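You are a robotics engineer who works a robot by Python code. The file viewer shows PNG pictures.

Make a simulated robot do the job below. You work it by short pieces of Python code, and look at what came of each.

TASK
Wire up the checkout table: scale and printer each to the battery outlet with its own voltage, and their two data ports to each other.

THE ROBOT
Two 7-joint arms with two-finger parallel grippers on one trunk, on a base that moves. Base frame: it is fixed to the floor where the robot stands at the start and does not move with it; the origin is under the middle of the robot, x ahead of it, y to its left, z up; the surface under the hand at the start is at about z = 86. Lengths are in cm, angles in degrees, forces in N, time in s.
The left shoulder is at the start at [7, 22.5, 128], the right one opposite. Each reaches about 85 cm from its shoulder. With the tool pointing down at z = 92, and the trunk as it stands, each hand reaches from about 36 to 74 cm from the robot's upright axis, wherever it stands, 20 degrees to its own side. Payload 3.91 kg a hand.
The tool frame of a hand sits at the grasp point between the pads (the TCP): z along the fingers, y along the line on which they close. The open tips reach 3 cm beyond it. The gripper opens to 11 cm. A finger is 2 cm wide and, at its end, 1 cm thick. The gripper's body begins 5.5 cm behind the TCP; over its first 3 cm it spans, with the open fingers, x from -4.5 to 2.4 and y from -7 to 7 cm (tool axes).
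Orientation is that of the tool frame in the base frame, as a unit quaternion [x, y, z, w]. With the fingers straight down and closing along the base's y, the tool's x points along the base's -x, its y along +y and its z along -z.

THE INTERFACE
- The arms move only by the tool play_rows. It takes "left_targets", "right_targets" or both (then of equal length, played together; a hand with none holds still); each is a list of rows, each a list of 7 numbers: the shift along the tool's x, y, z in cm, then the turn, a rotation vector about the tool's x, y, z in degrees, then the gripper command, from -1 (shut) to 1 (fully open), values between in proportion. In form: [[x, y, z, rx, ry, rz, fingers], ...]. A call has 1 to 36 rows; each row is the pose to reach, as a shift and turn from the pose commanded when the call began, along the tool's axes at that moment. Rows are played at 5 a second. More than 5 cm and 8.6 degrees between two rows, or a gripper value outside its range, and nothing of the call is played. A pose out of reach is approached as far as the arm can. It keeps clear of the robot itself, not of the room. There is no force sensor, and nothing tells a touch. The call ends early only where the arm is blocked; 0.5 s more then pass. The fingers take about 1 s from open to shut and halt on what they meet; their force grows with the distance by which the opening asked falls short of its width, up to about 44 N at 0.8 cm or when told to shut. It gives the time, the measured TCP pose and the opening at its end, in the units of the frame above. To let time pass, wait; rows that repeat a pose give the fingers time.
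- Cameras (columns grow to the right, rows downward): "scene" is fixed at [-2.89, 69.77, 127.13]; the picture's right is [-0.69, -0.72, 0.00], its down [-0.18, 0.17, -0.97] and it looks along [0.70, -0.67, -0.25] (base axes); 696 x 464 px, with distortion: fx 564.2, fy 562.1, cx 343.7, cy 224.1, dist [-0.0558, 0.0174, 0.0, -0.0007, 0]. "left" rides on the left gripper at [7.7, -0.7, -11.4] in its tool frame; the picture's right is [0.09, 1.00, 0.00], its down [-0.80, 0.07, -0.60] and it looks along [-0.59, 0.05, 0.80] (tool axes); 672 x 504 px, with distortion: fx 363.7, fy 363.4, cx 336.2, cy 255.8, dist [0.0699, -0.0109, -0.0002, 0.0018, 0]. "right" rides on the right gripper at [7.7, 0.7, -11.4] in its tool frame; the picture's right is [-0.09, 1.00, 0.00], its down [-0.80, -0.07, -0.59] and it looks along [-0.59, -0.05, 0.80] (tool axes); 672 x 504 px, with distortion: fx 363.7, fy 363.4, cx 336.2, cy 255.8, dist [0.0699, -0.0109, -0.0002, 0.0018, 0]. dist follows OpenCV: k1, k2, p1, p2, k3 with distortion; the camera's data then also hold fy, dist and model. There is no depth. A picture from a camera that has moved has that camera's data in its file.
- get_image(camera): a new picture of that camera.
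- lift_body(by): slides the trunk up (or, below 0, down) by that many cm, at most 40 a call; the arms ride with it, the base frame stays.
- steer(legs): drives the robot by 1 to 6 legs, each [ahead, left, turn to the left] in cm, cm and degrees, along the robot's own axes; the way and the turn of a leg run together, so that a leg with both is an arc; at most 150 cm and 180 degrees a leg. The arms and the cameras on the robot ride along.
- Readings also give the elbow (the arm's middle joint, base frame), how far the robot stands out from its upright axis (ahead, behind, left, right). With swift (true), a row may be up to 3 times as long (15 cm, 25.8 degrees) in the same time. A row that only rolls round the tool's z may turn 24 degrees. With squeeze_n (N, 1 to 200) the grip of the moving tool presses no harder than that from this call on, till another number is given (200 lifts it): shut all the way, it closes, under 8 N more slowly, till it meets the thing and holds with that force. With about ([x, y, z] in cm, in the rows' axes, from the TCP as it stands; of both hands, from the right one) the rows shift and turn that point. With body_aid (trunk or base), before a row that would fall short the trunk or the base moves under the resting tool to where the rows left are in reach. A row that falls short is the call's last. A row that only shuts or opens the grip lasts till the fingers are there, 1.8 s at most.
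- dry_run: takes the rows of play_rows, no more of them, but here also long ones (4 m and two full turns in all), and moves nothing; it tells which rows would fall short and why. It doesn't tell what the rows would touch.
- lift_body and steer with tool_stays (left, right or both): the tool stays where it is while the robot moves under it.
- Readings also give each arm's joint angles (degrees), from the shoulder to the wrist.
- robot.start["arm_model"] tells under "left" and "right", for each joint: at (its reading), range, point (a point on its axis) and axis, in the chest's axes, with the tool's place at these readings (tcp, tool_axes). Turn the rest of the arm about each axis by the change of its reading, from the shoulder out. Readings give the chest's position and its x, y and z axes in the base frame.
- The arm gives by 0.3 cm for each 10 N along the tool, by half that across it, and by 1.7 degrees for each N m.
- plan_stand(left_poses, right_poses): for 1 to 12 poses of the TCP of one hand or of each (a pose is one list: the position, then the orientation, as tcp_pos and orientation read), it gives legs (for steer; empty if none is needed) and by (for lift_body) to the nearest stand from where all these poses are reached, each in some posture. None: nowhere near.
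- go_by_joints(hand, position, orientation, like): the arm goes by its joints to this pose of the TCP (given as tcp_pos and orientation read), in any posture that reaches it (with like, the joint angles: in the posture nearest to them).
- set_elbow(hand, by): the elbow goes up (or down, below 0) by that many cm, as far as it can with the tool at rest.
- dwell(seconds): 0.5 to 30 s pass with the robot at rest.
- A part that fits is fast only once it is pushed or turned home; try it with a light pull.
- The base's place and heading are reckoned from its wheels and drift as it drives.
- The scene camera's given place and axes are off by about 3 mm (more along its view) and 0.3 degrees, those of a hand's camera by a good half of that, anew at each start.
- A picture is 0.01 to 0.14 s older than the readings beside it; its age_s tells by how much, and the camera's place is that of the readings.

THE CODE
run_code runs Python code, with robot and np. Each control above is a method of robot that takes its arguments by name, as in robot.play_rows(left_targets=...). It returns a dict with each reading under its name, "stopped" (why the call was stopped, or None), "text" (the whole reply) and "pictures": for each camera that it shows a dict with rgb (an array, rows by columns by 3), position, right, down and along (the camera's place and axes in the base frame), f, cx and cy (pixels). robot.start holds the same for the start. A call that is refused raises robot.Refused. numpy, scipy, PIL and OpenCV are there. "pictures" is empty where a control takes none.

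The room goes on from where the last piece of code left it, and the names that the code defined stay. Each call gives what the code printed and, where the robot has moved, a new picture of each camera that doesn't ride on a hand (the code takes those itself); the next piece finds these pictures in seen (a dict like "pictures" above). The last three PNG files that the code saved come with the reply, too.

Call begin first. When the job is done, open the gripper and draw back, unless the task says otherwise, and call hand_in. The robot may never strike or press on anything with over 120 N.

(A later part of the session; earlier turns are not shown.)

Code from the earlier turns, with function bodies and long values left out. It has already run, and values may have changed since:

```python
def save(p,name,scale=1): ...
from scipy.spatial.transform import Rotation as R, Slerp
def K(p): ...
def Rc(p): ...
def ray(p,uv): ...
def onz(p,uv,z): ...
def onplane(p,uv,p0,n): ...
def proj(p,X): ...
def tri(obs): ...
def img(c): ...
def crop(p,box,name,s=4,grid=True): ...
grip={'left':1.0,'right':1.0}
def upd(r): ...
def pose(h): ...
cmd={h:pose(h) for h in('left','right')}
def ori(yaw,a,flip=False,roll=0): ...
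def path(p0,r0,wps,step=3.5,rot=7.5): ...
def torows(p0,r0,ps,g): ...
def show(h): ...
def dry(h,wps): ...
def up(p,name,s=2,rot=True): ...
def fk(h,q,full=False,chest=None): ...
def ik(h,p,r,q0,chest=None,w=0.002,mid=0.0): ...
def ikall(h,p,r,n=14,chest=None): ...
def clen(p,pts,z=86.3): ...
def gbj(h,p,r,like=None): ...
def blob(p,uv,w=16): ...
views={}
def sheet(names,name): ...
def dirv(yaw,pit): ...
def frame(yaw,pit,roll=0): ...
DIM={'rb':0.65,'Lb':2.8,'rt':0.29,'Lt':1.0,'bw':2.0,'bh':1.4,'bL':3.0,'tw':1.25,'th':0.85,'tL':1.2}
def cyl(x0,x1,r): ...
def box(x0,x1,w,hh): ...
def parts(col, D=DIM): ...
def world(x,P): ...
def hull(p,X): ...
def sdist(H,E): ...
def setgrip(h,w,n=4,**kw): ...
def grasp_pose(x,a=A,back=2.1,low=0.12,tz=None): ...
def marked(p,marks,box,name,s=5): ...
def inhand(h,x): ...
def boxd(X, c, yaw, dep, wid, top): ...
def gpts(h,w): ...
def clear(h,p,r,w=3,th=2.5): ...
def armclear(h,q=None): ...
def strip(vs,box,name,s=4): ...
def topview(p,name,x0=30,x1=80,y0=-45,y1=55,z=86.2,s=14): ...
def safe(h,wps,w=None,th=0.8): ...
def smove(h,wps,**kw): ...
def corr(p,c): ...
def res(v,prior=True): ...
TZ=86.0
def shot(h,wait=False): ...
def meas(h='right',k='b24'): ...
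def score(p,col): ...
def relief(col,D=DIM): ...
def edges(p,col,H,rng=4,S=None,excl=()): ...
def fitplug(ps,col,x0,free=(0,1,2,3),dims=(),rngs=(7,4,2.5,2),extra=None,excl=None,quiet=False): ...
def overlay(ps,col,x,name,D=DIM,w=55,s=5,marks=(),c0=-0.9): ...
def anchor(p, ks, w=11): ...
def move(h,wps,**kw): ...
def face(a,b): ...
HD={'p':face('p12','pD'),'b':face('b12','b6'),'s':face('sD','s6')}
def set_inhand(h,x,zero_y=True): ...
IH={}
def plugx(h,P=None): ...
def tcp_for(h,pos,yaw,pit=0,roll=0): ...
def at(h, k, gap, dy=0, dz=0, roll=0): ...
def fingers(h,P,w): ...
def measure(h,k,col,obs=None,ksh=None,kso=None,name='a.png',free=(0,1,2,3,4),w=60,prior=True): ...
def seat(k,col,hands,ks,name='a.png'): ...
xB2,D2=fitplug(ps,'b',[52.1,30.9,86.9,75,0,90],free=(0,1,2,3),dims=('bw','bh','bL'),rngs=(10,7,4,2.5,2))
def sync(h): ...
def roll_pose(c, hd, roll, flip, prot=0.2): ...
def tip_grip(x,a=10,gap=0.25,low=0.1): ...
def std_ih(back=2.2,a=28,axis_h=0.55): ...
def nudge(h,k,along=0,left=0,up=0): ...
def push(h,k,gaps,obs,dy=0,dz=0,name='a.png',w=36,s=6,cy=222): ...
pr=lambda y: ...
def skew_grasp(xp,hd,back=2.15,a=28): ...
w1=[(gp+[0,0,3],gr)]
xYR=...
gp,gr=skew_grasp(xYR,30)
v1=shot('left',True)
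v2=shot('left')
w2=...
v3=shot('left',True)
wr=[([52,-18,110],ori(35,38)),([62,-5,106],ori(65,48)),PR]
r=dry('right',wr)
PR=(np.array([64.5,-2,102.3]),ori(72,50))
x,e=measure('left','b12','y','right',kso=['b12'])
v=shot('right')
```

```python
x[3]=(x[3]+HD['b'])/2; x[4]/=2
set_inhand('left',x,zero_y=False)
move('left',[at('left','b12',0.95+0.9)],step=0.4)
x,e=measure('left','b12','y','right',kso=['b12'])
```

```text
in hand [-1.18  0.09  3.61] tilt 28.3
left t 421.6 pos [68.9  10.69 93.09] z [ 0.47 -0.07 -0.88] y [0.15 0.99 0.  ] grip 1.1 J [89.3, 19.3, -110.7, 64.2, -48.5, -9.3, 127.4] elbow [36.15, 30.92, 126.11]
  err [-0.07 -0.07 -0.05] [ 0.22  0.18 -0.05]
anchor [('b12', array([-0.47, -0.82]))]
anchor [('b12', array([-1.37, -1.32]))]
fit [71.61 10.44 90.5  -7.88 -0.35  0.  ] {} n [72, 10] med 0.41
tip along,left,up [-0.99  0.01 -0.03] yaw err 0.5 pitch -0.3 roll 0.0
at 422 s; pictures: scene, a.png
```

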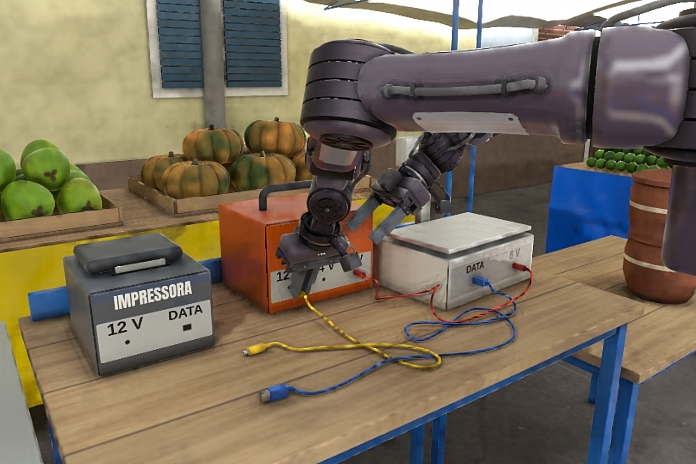

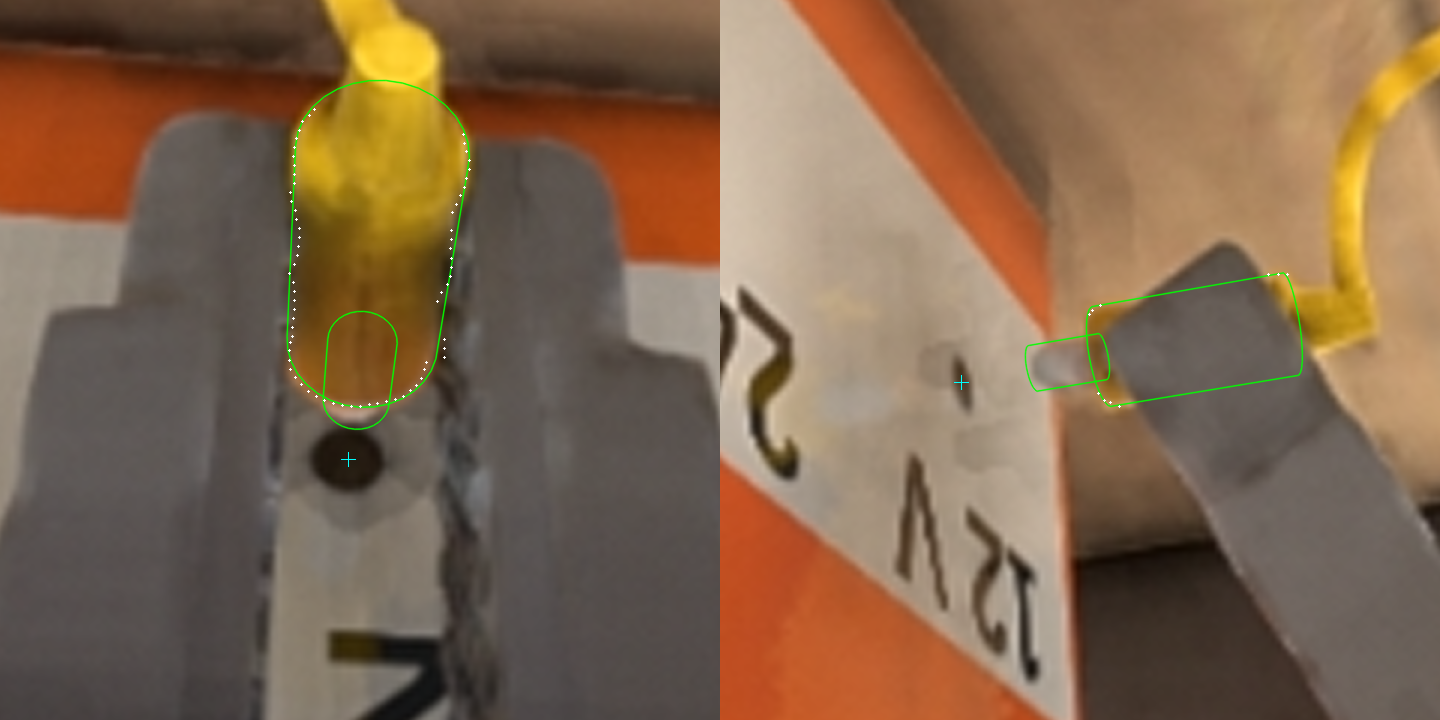

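```python
nudge('left','b12',-0.07,0.01,-0.02)
push('left','b12',[0.9,0.5,0.1,-0.25],'right',cy=205)
```

```text
gap 0.9 lag along,left,up [0.08 0.   0.05] rot [ 0.33  0.17 -0.02] grip 1.1
gap 0.5 lag along,left,up [-0.02  0.05 -0.08] rot [0.09 0.19 0.03] grip 1.1
gap 0.1 lag along,left,up [-0.35  0.1   0.06] rot [ 0.13  0.44 -0.07] grip 1.1
gap -0.25 lag along,left,up [-0.52  0.04 -0.02] rot [0.13 0.8  0.04] grip 1.1
at 429 s; pictures: scene, a.png
```

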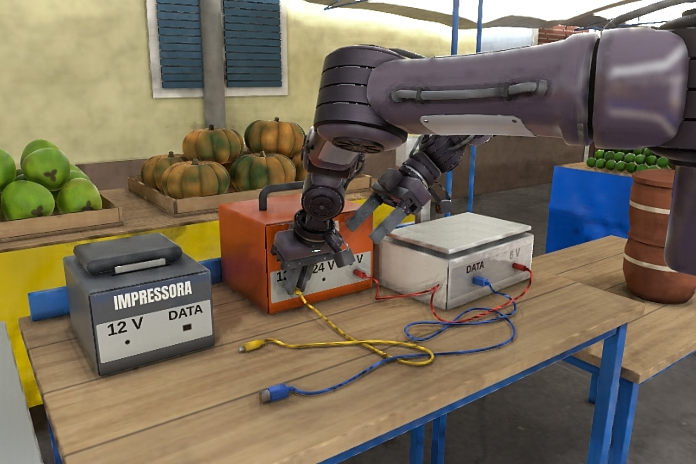

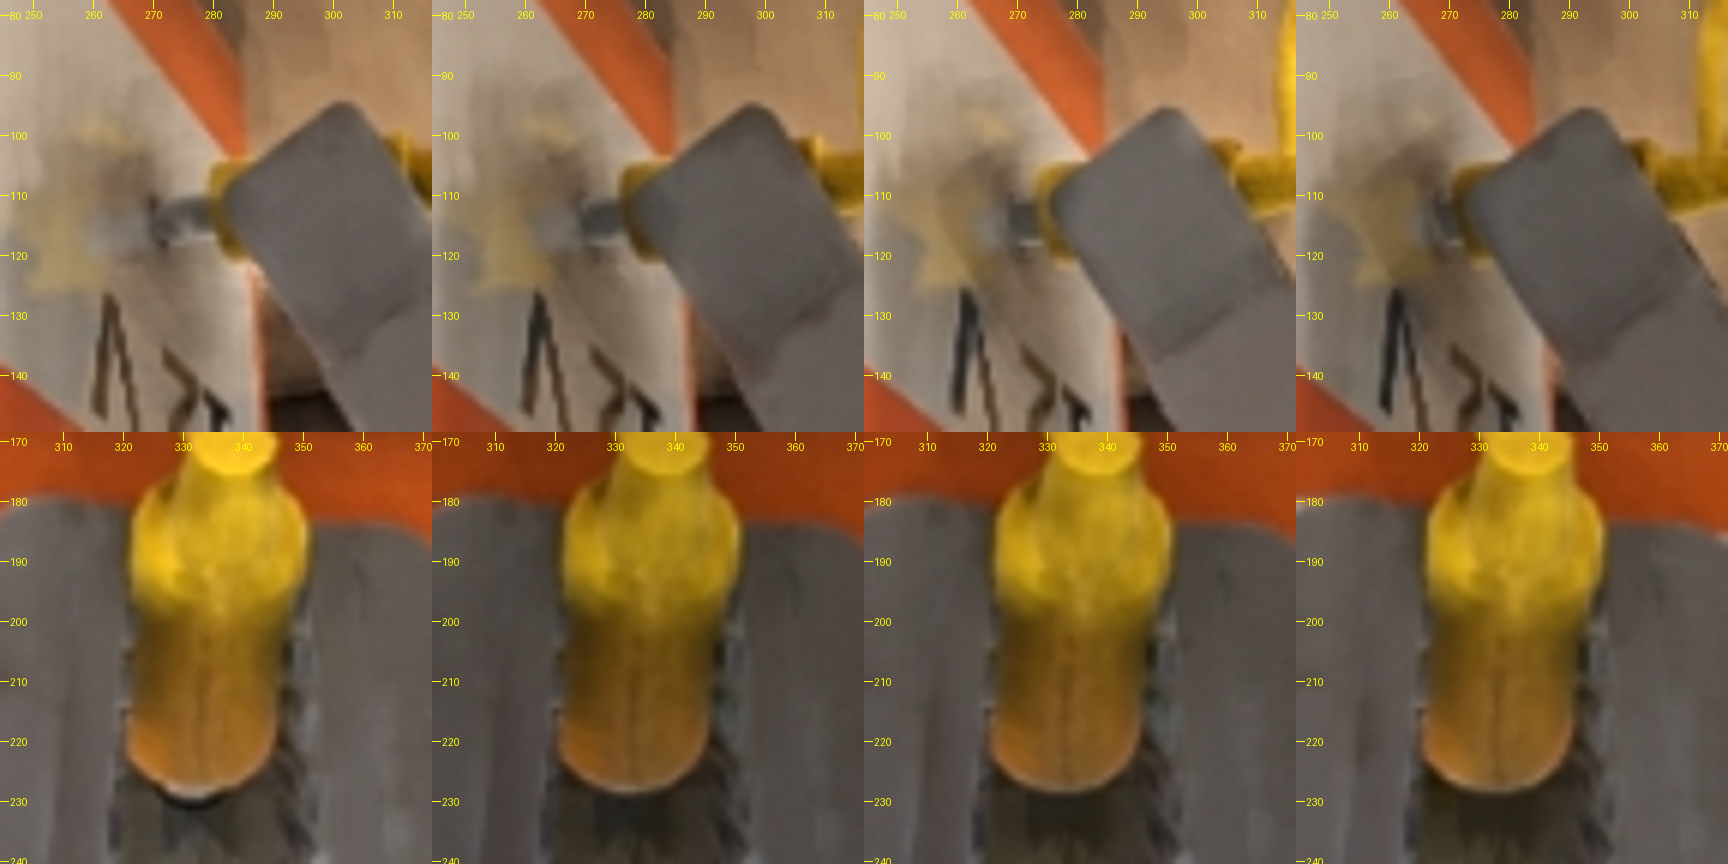

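```python
push('left','b12',[-0.5,-0.75,-0.92,0.15],'right',cy=205,dy=0.03)
```

```text
gap -0.5 lag along,left,up [-0.29  0.04 -0.03] rot [ 0.03  0.56 -0.1 ] grip 1.1
gap -0.75 lag along,left,up [-0.52  0.05 -0.02] rot [ 0.07  0.78 -0.22] grip 1.1
gap -0.92 lag along,left,up [-0.67  0.05 -0.03] rot [ 0.3   1.12 -0.05] grip 1.1
gap 0.15 lag along,left,up [ 0.34  0.07 -0.12] rot [-0.17 -0.27 -0.02] grip 1.1
at 435 s; pictures: scene, a.png
```

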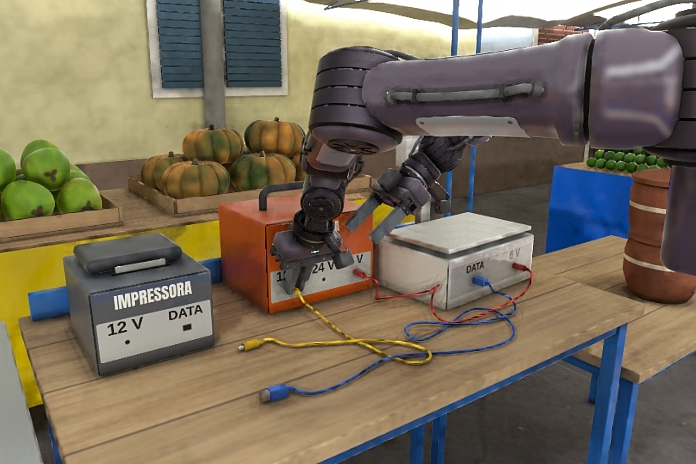

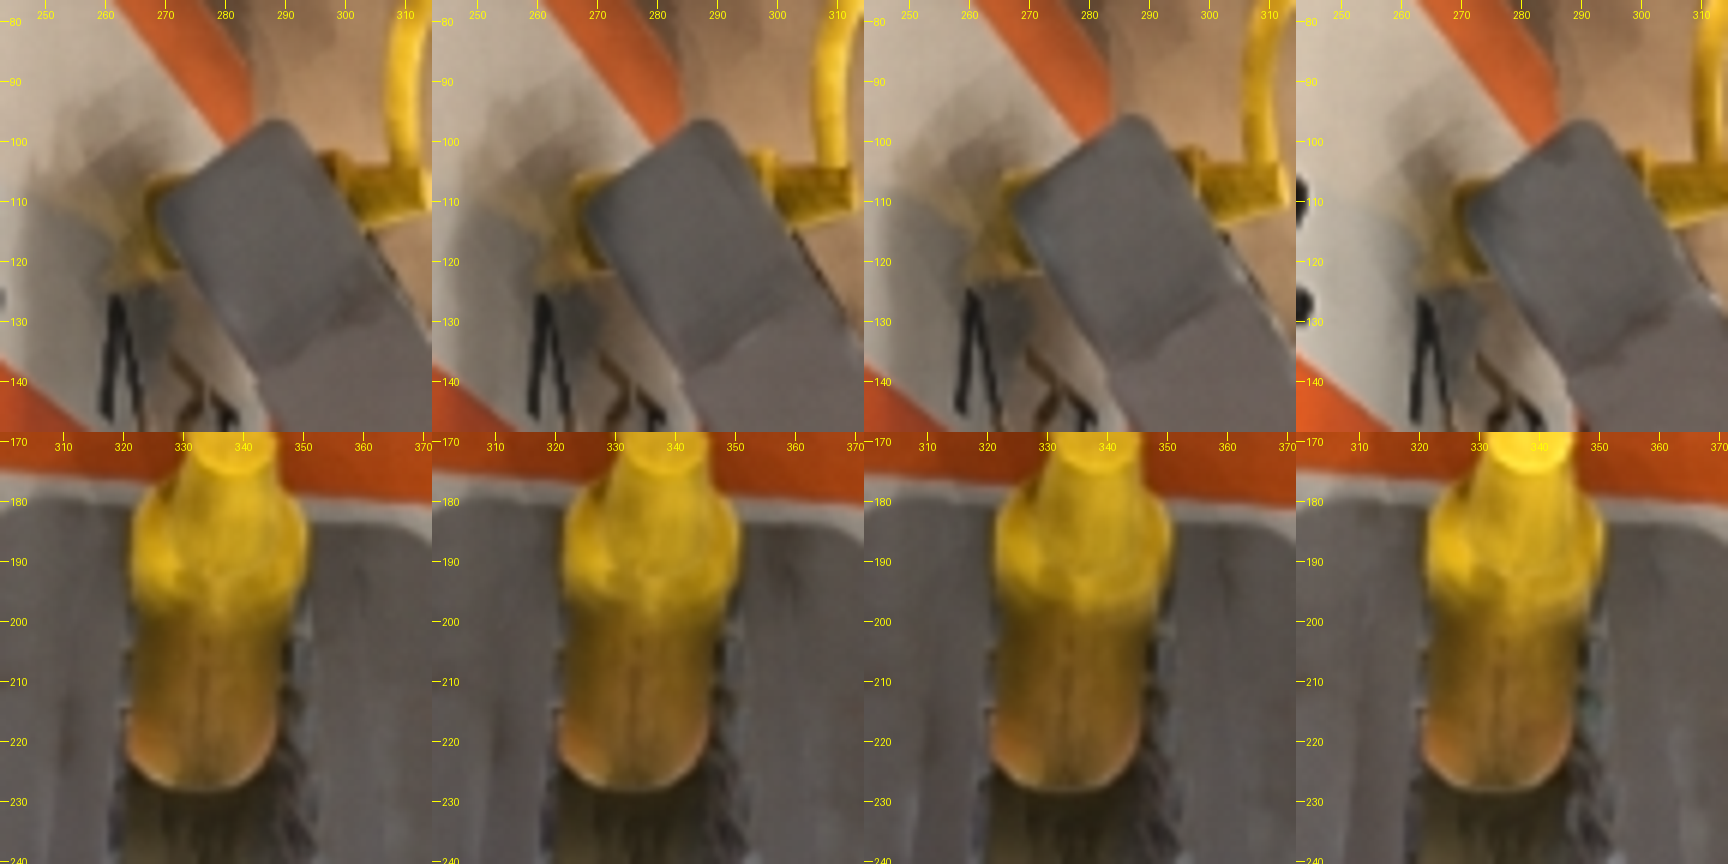

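```python
for g in(-0.6,-0.15): move('left',[at('left','b12',g,0.06,-0.04)],step=0.2,quiet=True)
setgrip('left',2.6,4)
p,r=cmd['left']; move('left',[(p+r.apply([0,0,-6]),r)],step=1.2)
seat('b12','y',['right','left'],[['b24'],['b24']])
smove('right',[([61,-6,107],ori(65,48)),([50,-20,112],ori(30,35))],step=2.5,quiet=True)
grip['left']=8/11*2-1
smove('left',[([60,13,101],ori(-20,20)),([44,12,102],ori(-30,8))],step=2.5)
v=shot('left',True); views['top3']=v; crop(v,(0,0,672,330),'b.png',2)
```

```text
left grip 2.58
left t 439.3 pos [68.17 11.   98.36] z [ 0.47 -0.07 -0.88] y [ 0.15  0.99 -0.  ] grip 2.58 J [92.4, 22.9, -105.9, 69.7, -54.4, -10.7, 127.9] elbow [35.44, 32.25, 128.73]
  err [-0.05  0.06 -0.05] [ 0.    0.2  -0.11]
anchor [('b24', array([2.35, 0.77]))]
anchor [('b24', array([ 0.61, -0.25]))]
fit [73.47 10.12 90.52 -8.36  0.    0.  ] {} n [45, 51] med 0.31
front face along,left,up [-0.05 -0.05 -0.  ]
left t 446.5 pos [ 44.1   12.07 102.07] z [ 0.12 -0.07 -0.99] y [ 0.5   0.87 -0.01] grip 8.03 J [105.5, 39.8, -107.6, 116.1, -72.2, 1.7, 135.6] elbow [30.75, 40.03, 134.0]
  err [0.1  0.07 0.07] [-0.28  0.24 -0.1 ]
at 447 s; pictures: scene, a.png, b.png
```

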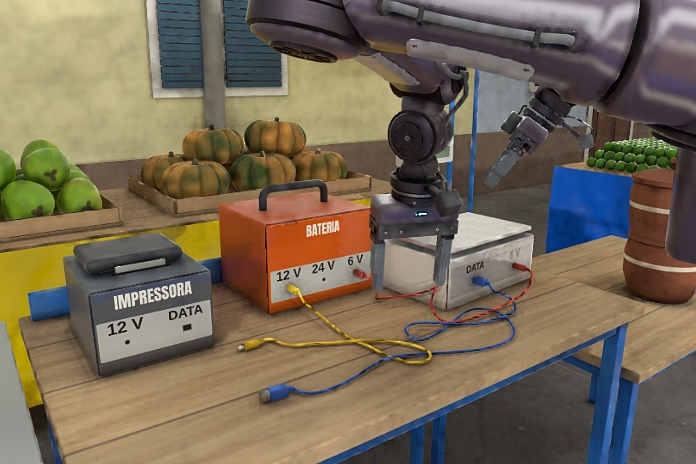

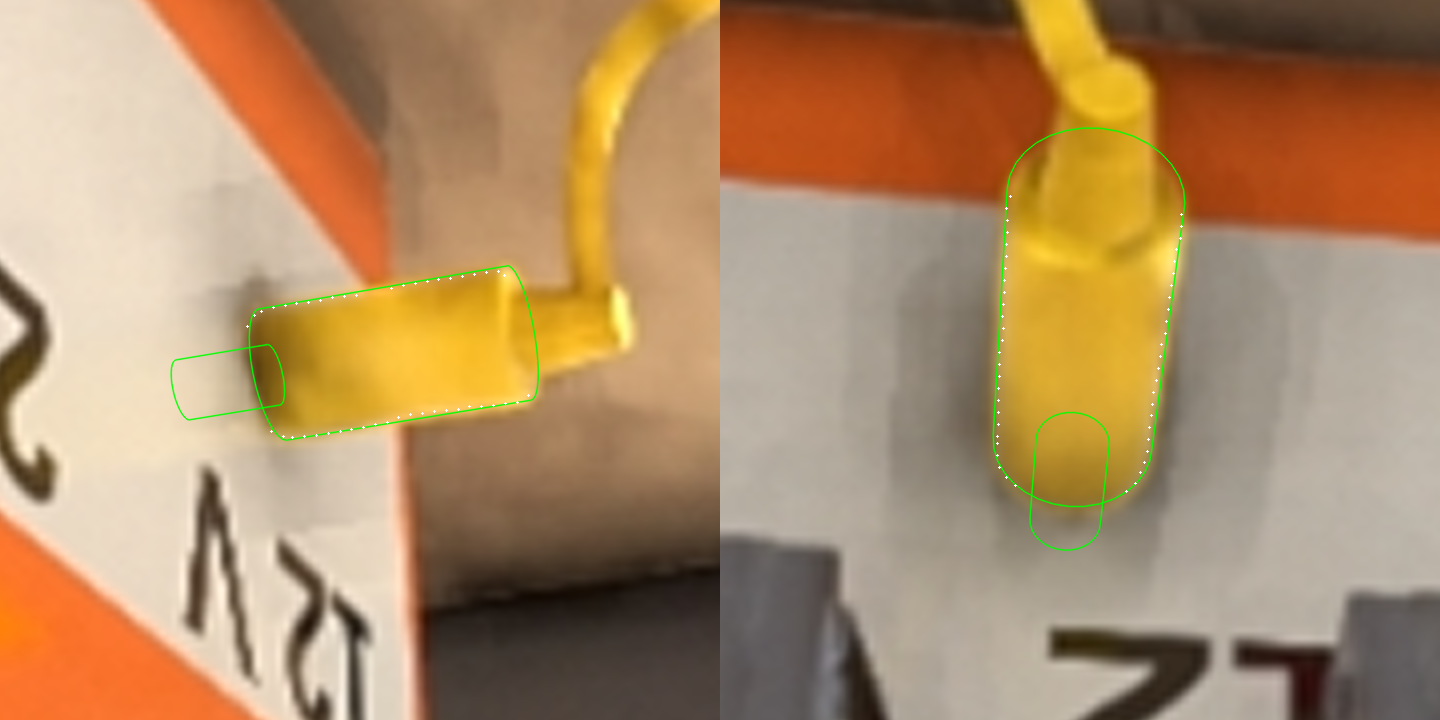

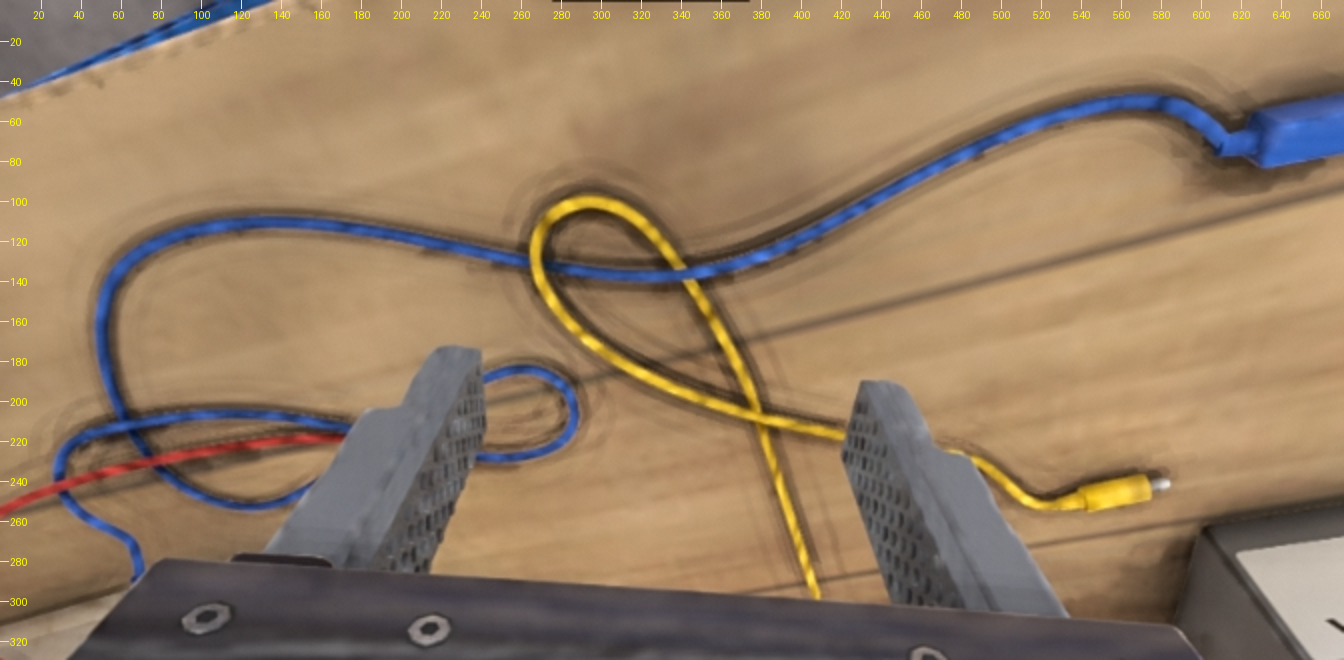

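```python
v=views['top3']; v['side']=1
a=onz(v,(573,243),86.6); b=onz(v,(543,249),86.6); hd=np.degrees(np.arctan2(*(a-b)[1::-1])); print(a,hd)
xYL,_=fitplug([v],'y',np.r_[a,hd],free=(0,1,3))
def grasp_flip(x,a=28,back=2.15,low=0.1):
    r=ori(x[3],a,flip=True); c=x[:3]-dirv(x[3],0)*back; c[2]=TZ+low; return c-r.apply([-1,0,3]),r
for hd in(xYL[3],xYL[3]-15):
    x=xYL.copy(); x[3]=hd; P=grasp_flip(x); print(hd,clear('left',*P),ik('left',*P,[90,30,-110,70,-55,-10,20],mid=0.1))
gp,gr=grasp_flip(xYL)
xt=np.array([46.5,35,86.6,20,0,0]); pp,pr=grasp_flip(xt,low=0.15)
w1=[([54,18,100],ori(-70,0)),(gp+[-1,-1,3.5],gr)]
w2=[(gp+[-2,-2,5],gr),([54,20,103],ori(60,28,True)),([45,26,102],ori(35,28,True)),(pp+[0,-1,5],pr),(pp,pr)]
dry('left',w1+[(gp,gr)]+w2)
```

```text
[65.98 25.5  86.6 ] 83.88033795744698
fit [65.96 25.37 86.6  84.4   0.    0.  ] {} n [44] med 0.17
84.4021168975998 {} (array([  78.34,   -9.69, -146.  ,   13.48,  -73.45,   22.49,   28.2 ]), np.float64(1.135398239059799), np.float64(1.0000001599151744))
69.4021168975998 {} (array([  82.41,    4.  , -118.79,   34.  ,  -73.39,   -7.84,   14.72]), np.float64(0.0024515786222961316), np.float64(10.608720879991637))
left hand would fall short: row 5 (row 5: joint 3 at its end (1 is at the shoulder); short by 3.3 cm and 0.0 degrees; another posture of the arm reaches the last pose; with body_aid the robot looks for a place from which the rows are in reach)
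at 447 s; pictures: scene
```

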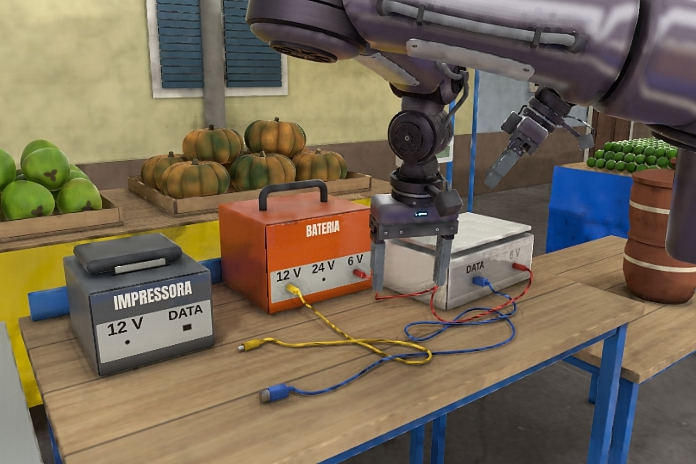

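```python
def skew_flip(xp,hd,a):
    x=xp.copy(); x[3]=hd; x[:3]=xp[:3]-dirv(xp[3],0)*1.6+dirv(hd,0)*1.6; return grasp_flip(x,a=a)
gp,gr=skew_flip(xYL,68,22); print(clear('left',gp,gr),clear('left',gp+[-1,-1,3.5],gr))
pp,pr=grasp_flip(xt,a=22,low=0.15)
w1=[([54,18,100],ori(-70,0)),(gp+[-1,-1,3.5],gr)]
w2=[(gp+[-2,-2,5],gr),([54,18,103],ori(55,22,True)),([44,23,103],ori(35,22,True)),(pp+[-1,-2,6],pr),(pp,pr)]
r=dry('left',w1+[(gp,gr)]+w2)
if 'every row' in r['text']:
    grip['left']=3/11*2-1
    smove('left',w1,step=2); print(armclear('left'))
    v=shot('left',True); v['side']=1; xYL,_=fitplug([v],'y',xYL,free=(0,1,3)); overlay([v],'y',xYL,'a.png',w=80)
```

```text
{} {}
every row is in reach
left t 450.2 pos [64.41 22.   92.78] z [ 0.14  0.35 -0.93] y [ 0.93 -0.37 -0.01] grip 3.05 J [95.1, 7.0, -133.0, 50.3, -68.4, 10.0, 24.4] elbow [37.18, 24.6, 129.07]
  err [-0.12 -0.08  0.02] [ 0.25  0.33 -0.02]
{'printer': 13.2, 'lid': 14.9, 'battery': 8.5, 'handle': 13.2, 'scale': 22.6, 'pole': 29.3}
fit [66.09 25.6  86.6  84.43  0.    0.  ] {} n [74] med 0.33
at 451 s; pictures: scene, a.png
```

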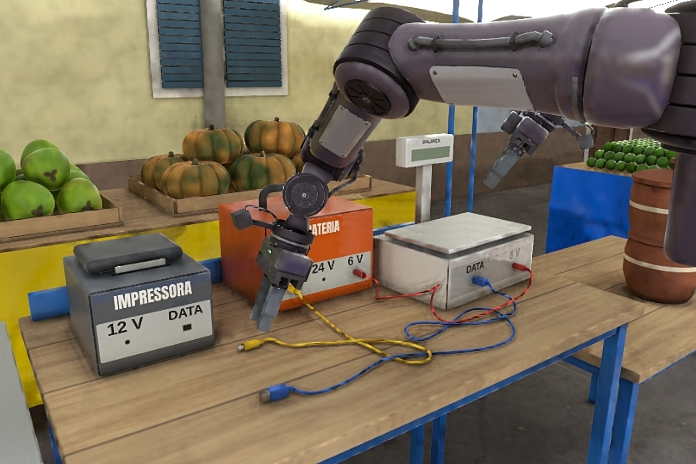

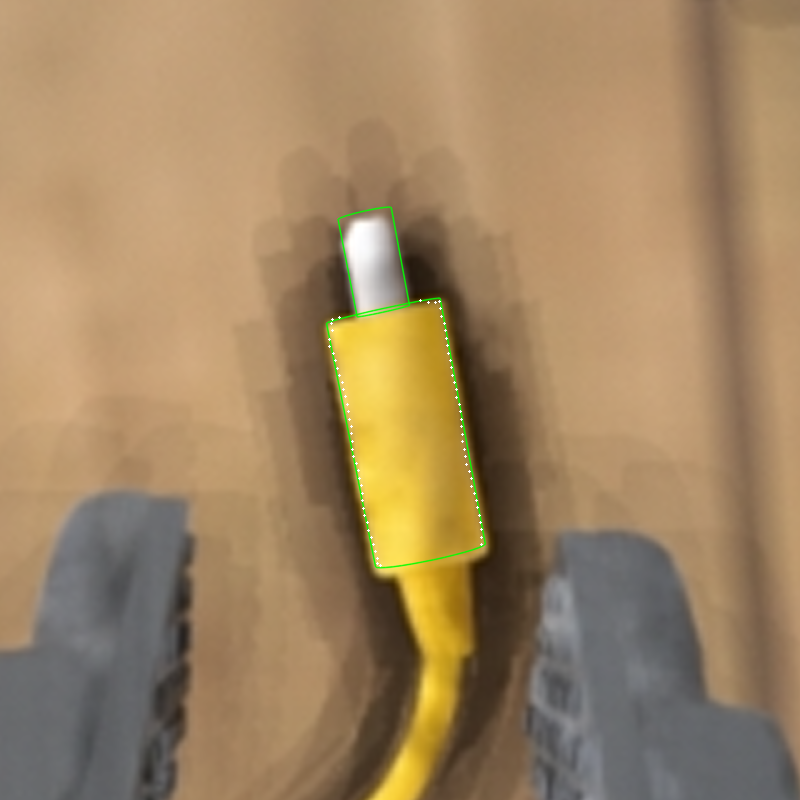

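```python
gp,gr=skew_flip(xYL,68,22)
move('left',[(gp+[0,0,1.2],gr)],step=1.2,quiet=True); move('left',[(gp,gr)],step=0.4)
setgrip('left',0,6)
w2=[(gp+[-2,-2,5],gr),([55,15,106],ori(55,22,True)),([44,14,110],ori(45,22,True)),([42,22,105],ori(32,22,True))]
r=dry('left',w2+[(pp+[-1,-2,6],pr),(pp,pr)])
if 'every row' in r['text']: smove('left',w2,step=1.8,rot=5)
```

```text
left t 453.6 pos [65.67 23.29 89.19] z [ 0.13  0.35 -0.93] y [ 0.93 -0.37 -0.01] grip 3.05 J [88.0, 5.4, -130.1, 39.4, -67.9, 7.8, 18.0] elbow [36.94, 23.82, 125.24]
  err [ 0.02 -0.02 -0.07] [0.17 0.41 0.08]
left grip 1.07
every row is in reach
left t 462.0 pos [ 41.99  21.97 105.08] z [ 0.31  0.2  -0.93] y [ 0.53 -0.85 -0.01] grip 1.07 J [134.7, 39.4, -133.6, 132.2, -69.2, -3.1, 25.1] elbow [25.24, 40.47, 143.15]
  err [-0.01 -0.03  0.08] [0.34 0.16 0.11]
at 462 s; pictures: scene
```

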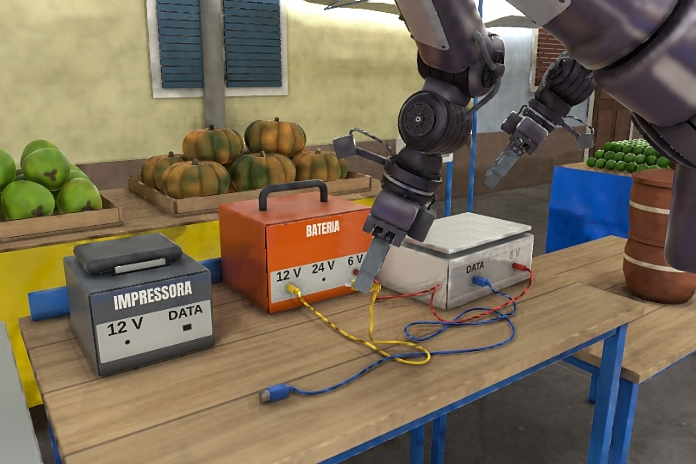

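```python
w=[([41,21,113],ori(30,22,True)),([40,25,116],ori(28,22,True))]
r=dry('left',w)
if 'every row' in r['text']: smove('left',w,step=1.5,rot=5)
s_=img('scene'); crop(s_,(250,240,500,420),'a.png',5)
```

```text
every row is in reach
left t 464.6 pos [ 40.11  25.13 115.98] z [ 0.33  0.18 -0.93] y [ 0.47 -0.88 -0.  ] grip 1.07 J [153.0, 52.4, -128.1, 135.8, -81.2, 13.9, 11.4] elbow [17.2, 45.25, 144.38]
  err [ 0.11  0.13 -0.02] [0.09 0.26 0.34]
at 465 s; pictures: scene, a.png
```

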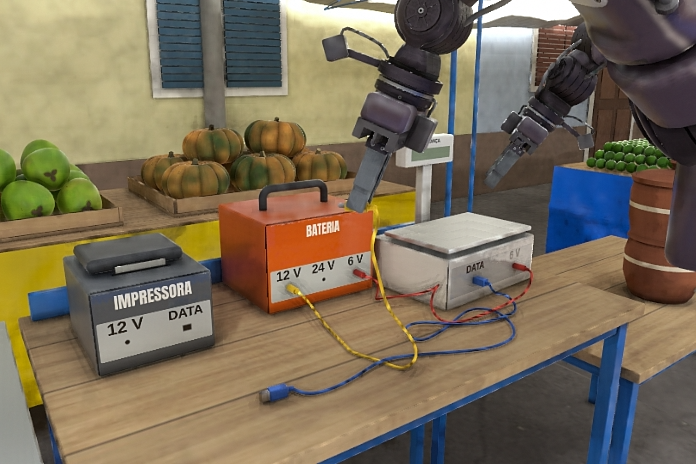

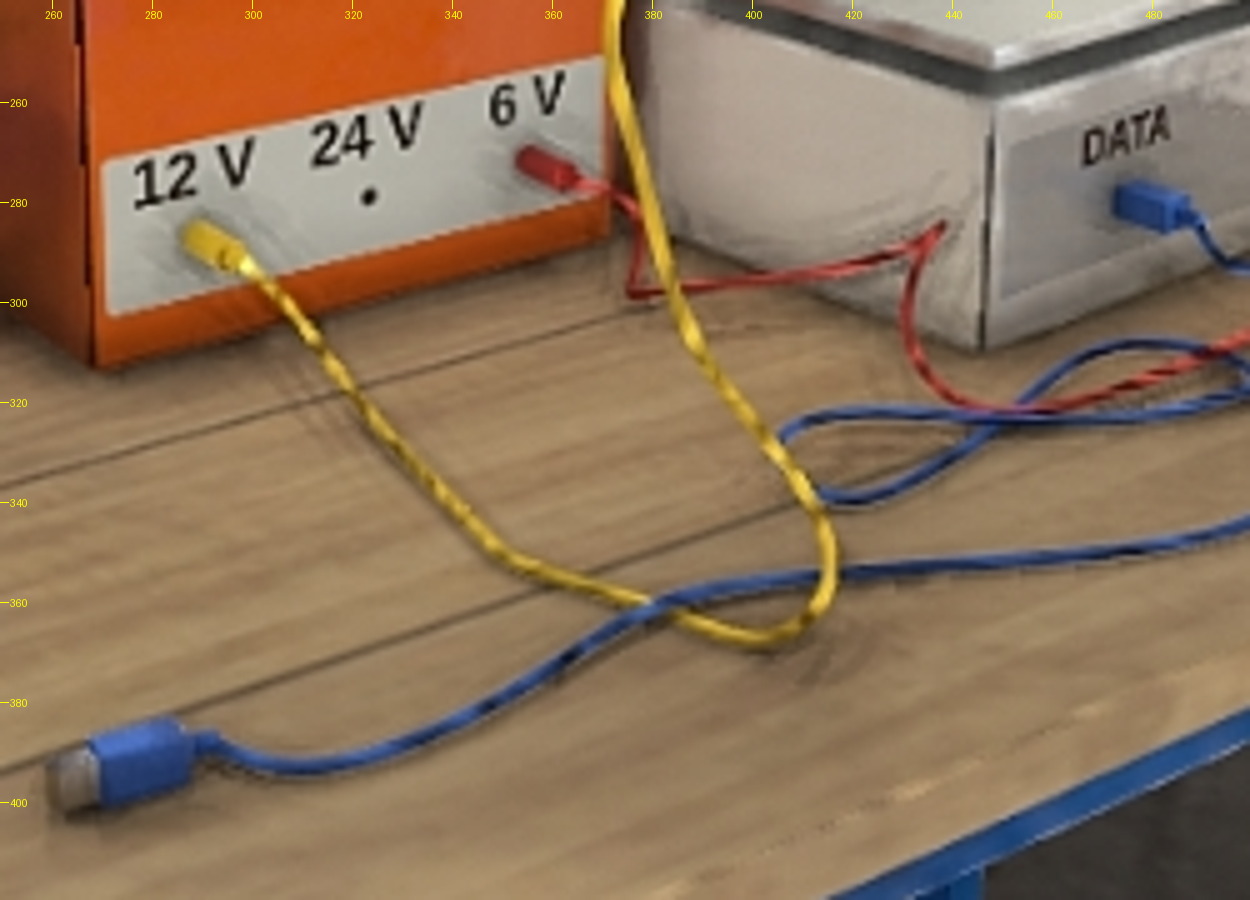

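```python
xt=np.array([48.5,41,86.6,30,0,0]); pp,pr=grasp_flip(xt,a=22,low=0.15)
w=[([41,31,108],ori(28,22,True)),([43,37,99],pr),(pp+[-0.5,0,3],pr),(pp+[0,0,1],pr)]
r=dry('left',w+[(pp,pr)])
if 'every row' in r['text']: smove('left',w,step=1.5,rot=5)
v=shot('left',True); crop(v,(0,0,672,330),'a.png',2)
```

```text
every row is in reach
left t 470.3 pos [46.42 39.74 90.36] z [ 0.32  0.18 -0.93] y [ 0.5  -0.87 -0.  ] grip 1.07 J [101.6, 73.4, -127.0, 108.8, -53.5, -24.3, -29.7] elbow [17.07, 50.68, 127.99]
  err [-0.05 -0.09  0.05] [-0.07  0.27 -0.24]
at 471 s; pictures: scene, a.png
```

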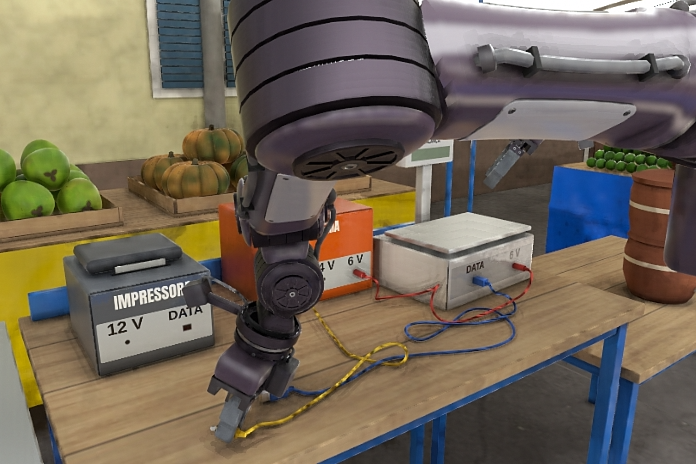

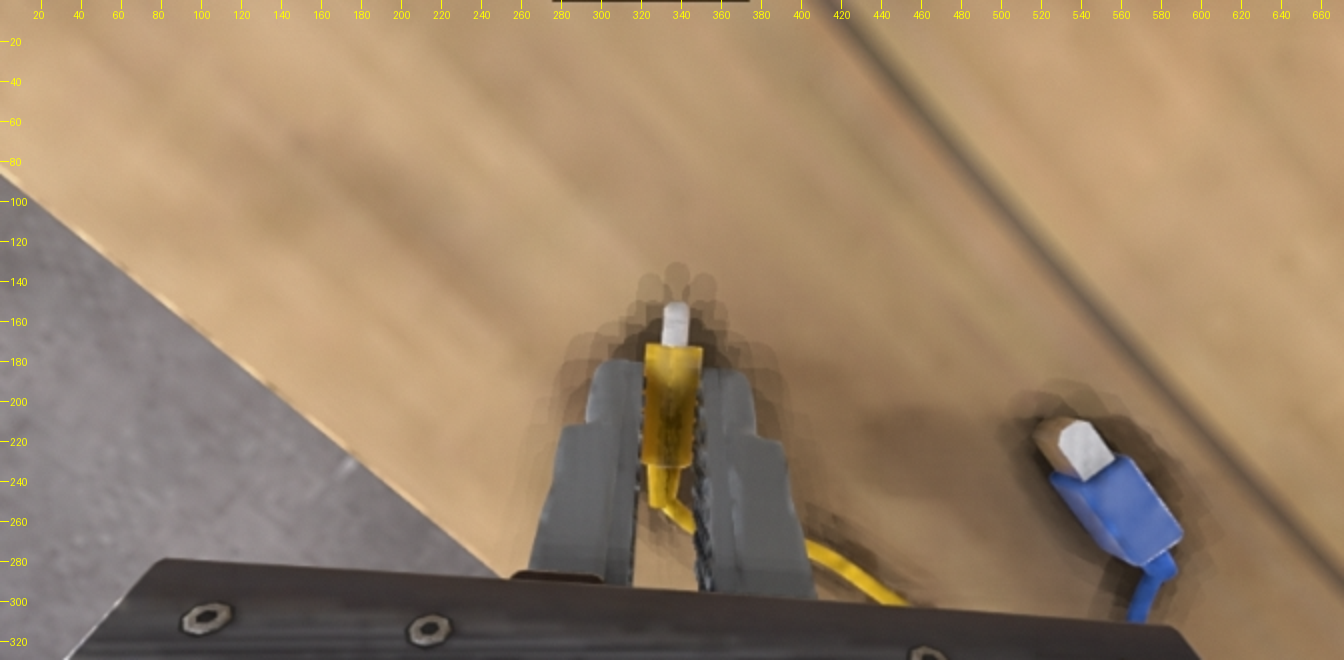

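```python
move('left',[(pp,pr)],step=0.5); setgrip('left',3.0,4)
move('left',[(pp+[0,0,4],pr)],step=1.5,quiet=True)
views['y3']=shot('left',True)
grip['left']=8/11*2-1
smove('left',[([46,28,100],ori(-110,0)),([44,14,102],ori(-90,4))],step=2.5)
v=shot('left',True); views['top4']=v; crop(v,(0,0,672,330),'a.png',2)
s_=img('scene'); crop(s_,(250,280,500,440),'b.png',5)
```

```text
left t 471.7 pos [46.47 39.76 89.37] z [ 0.32  0.19 -0.93] y [ 0.5  -0.87 -0.  ] grip 1.07 J [99.2, 73.2, -125.8, 108.2, -52.5, -24.8, -30.3] elbow [17.15, 51.09, 127.59]
  err [ 0.   -0.07  0.06] [-0.11  0.26 -0.03]
left grip 2.99
left t 477.8 pos [ 43.87  13.91 102.08] z [-0.   -0.07 -1.  ] y [ 1.  0. -0.] grip 8.02 J [113.6, 39.5, -114.1, 113.1, -71.1, 14.4, 72.5] elbow [29.47, 40.21, 135.17]
  err [-0.13 -0.09  0.08] [-0.05  0.17  0.16]
at 478 s; pictures: scene, a.png, b.png
```

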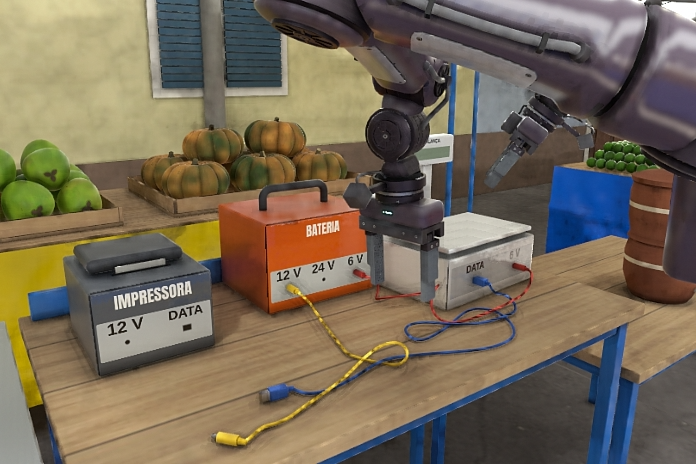

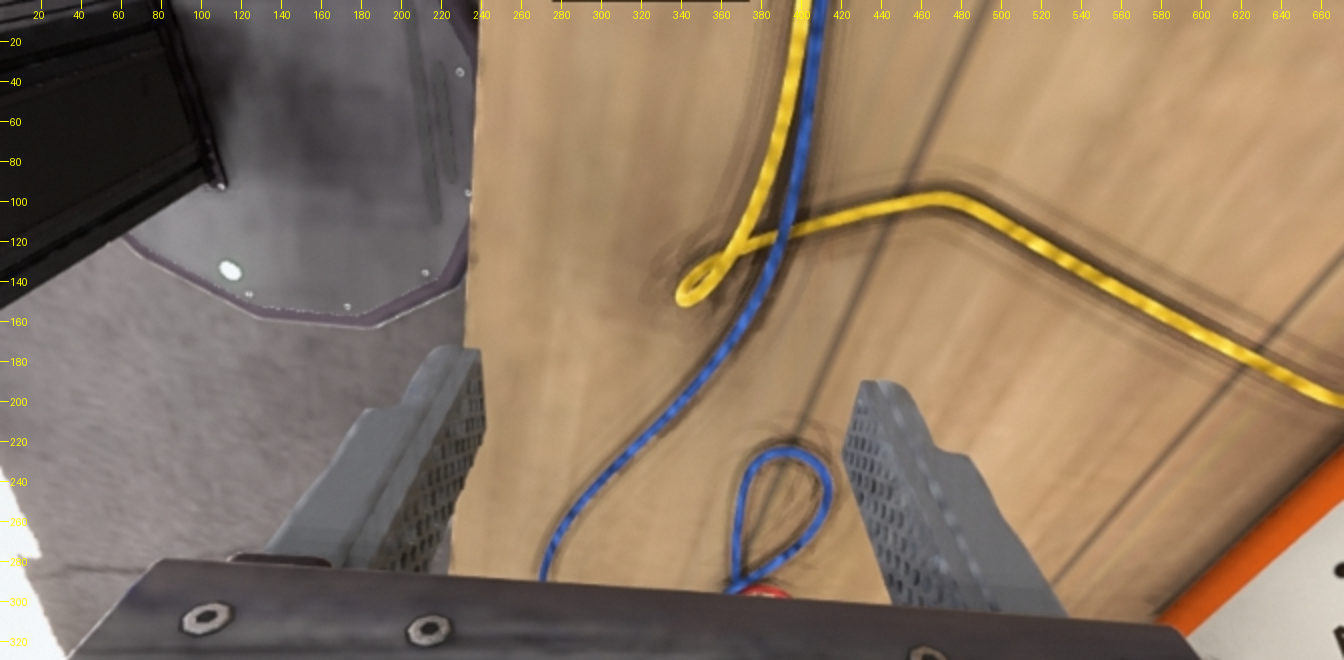

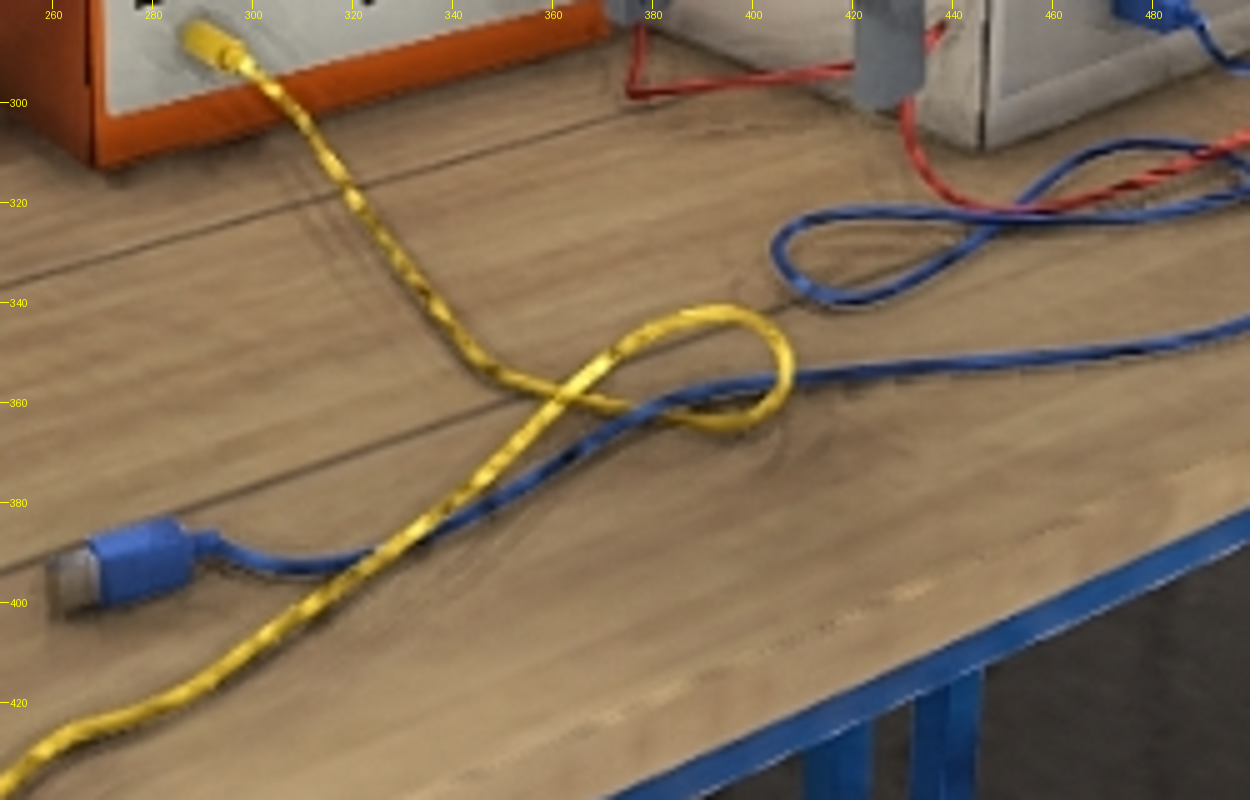

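```python
def ih_from(tp,tr,x): return tr.inv().apply(np.array(x[:3])-tp),tr.inv()*R.from_matrix(frame(*x[3:6]))
xs=np.array([0,0,86.79,0,0,90.])
def side_grip(x,low=0.2):
    r=ori(x[3]+180,0); c=x[:3]-dirv(x[3],0)*1.55; c[2]=TZ+low; return c-r.apply([0,0,3]),r
ihL1=ih_from(*side_grip(xs),xs)
# right hand on the tip, from the side opposite to the left hand
xs2=xs.copy(); xs2[5]=270
ihR=ih_from(*tip_grip(xs2,a=10,gap=0.28,low=0.1),xs2)
ihL2=std_ih(back=2.25,axis_h=0.85)
def T(ih,pos,yaw,pit,roll):
    tr=R.from_matrix(frame(yaw,pit,roll))*ih[1].inv(); return np.array(pos)-tr.apply(ih[0]),tr
for yaw in(0,-15):
  H1=([52,3,114],yaw,0,0)
  for nm,h,ih,H,q0 in[('L1','left',ihL1,H1,[100,50,-100,100,-20,30,0]),('R1','right',ihR,H1,[100,50,-100,100,-20,30,0])]:
    P=T(ih,*H); print(yaw,nm,P[1].as_matrix()[:,2],*ik(h,*P,q0,mid=0.1))
for yaw in(-15,-25):
  H2=([52,3,114],yaw,0,-45)
  for nm,h,ih,H,q0 in[('L2','left',ihL2,H2,[100,50,-100,100,-40,20,140]),('R2','right',ihR,H2,[100,50,-100,100,-20,30,0])]:
    P=T(ih,*H); print(yaw,nm,P[1].as_matrix()[:,2],*ik(h,*P,q0,mid=0.1))
```

```text
0 L1 [-0. -1. -0.] [ 74.3   59.42 -90.13 101.48   0.22  47.96 -15.7 ] 0.00014675567104412303 42.5204882668847
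0 R1 [-0.17  0.98  0.  ] [ 78.37  41.61 -92.72  84.57  -0.73  56.76 -14.22] 0.0006675271431901069 54.28138836282304
-15 L1 [-0.26 -0.97 -0.  ] [ 79.54  50.64 -94.35  87.83  -2.11  67.46 -16.09] 0.0007241958533659203 47.54266463621137
-15 R1 [0.09 1.   0.  ] [ 72.48  50.09 -87.3   98.88  -0.59  36.39 -15.95] 0.0001266272054000153 45.119334785614896
-15 L2 [ 0.29 -0.72 -0.62] [ 98.79  58.96 -88.79 117.21 -43.55  12.91 154.85] 0.0006162971815397206 17.151292572704705
-15 R2 [ 0.01  0.72 -0.7 ] [ 112.01   35.91 -106.32   94.23  -38.     35.18   -0.32] 0.0001114225710449002 40.678322281205325
-25 L2 [ 0.16 -0.76 -0.62] [100.55  56.98 -91.6  110.83 -43.58  24.11 145.42] 0.00029017299499577067 26.575497787323854
-25 R2 [ 0.14  0.7  -0.7 ] [ 111.98   39.29 -104.68  100.99  -38.01   24.85    8.91] 0.00011122378511302998 42.32342647068292
at 478 s; pictures: none, as the robot has not moved
```

```python
xB2=np.r_[xB2[:2],86.79,xB2[3],0,90]
gp,gr=side_grip(xB2)
grip['left']=3/11*2-1
smove('left',[([50,28,98],ori(-102,2)),(gp+[0,0,3.5],gr)],step=2.5); sync('left')
v=shot('left',True); v['side']=1
xB2,_=fitplug([v],'b',xB2,free=(0,1,3),rngs=(12,7,4,2)); overlay([v],'b',xB2,'a.png',w=90)
```

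```text
left t 480.8 pos [51.45 29.61 92.81] z [ 0.  0. -1.] y [ 0.96 -0.26  0.  ] grip 2.95 J [104.8, 46.6, -125.6, 90.4, -65.0, 9.8, 27.5] elbow [28.34, 43.13, 130.58]
  err [ 0.05 -0.09  0.11] [0.   0.   0.05]
sync [-0.   -0.07  0.03] [0.   0.   0.05]
fit [51.7  31.04 86.79 74.78  0.   90.  ] {} n [81] med 0.93
at 486 s; pictures: scene, a.png
```

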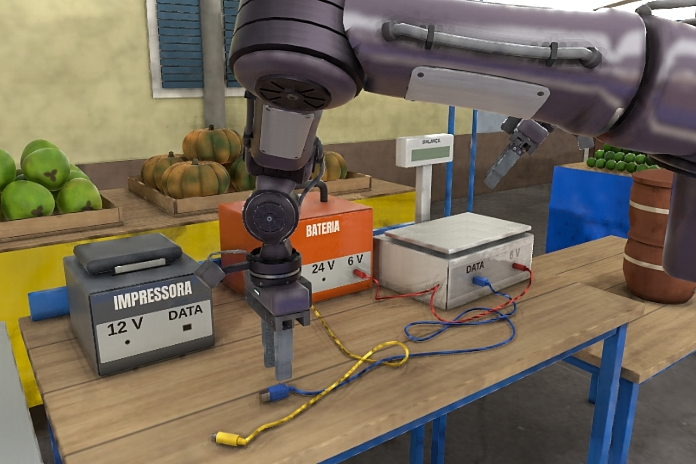

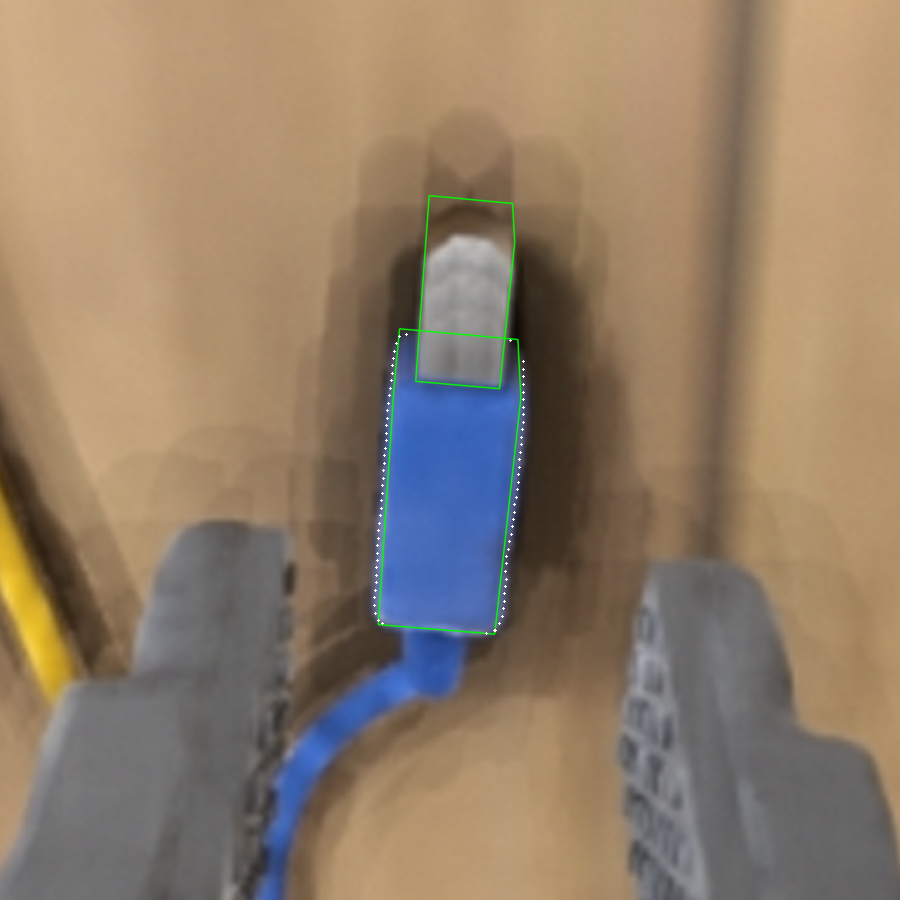

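```python
DIM.update(bh=1.27)
gp,gr=side_grip(xB2)
move('left',[(gp+[0,0,1.5],gr)],step=1.2,quiet=True); move('left',[(gp,gr)],step=0.5)
setgrip('left',0,6)
IH['left']=ih_from(gp,gr,xB2)
H1=([52,4,114],-15,0,0)
wp=[tcp_for('left',[55,29,90.5],70,0,90),tcp_for('left',[57,21,101],50,0,70),tcp_for('left',[55,11,110],20,0,40),tcp_for('left',*H1)]
r=dry('left',wp)
if 'every row' in r['text']:
    smove('left',wp,step=1.8,rot=6); sync('left')
    x=plugx('left'); x0=x.copy(); print(x)
    P=T(ihR,x[:3],*x[3:]); pre=(P[0]+P[1].apply([0,0,-5]),P[1])
    wr=[([51,-16,114],ori(80,55,roll=0)),pre]; dry('right',wr)
```

```text
left t 488.0 pos [51.25 29.58 89.08] z [-0.  0. -1.] y [ 0.96 -0.26 -0.  ] grip 2.95 J [99.8, 45.6, -125.8, 88.0, -61.4, 7.7, 27.0] elbow [29.03, 42.79, 129.0]
  err [-0.04  0.04 -0.12] [ 0.09  0.07 -0.05]
left grip 1.17
every row is in reach
left t 496.0 pos [ 51.31   6.84 113.83] z [-0.26 -0.97  0.01] y [0.01 0.01 1.  ] grip 1.17 J [83.1, 51.9, -100.3, 88.8, 6.9, 67.8, -9.8] elbow [27.24, 44.77, 123.27]
  err [ 0.18  0.11 -0.17] [-0.37  0.29  0.14]
sync [ 0.1   0.02 -0.07] [-0.29  0.28  0.29]
[ 52.11   4.02 113.94 -14.71  -0.2   -0.35]
every row is in reach
at 500 s; pictures: scene
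```

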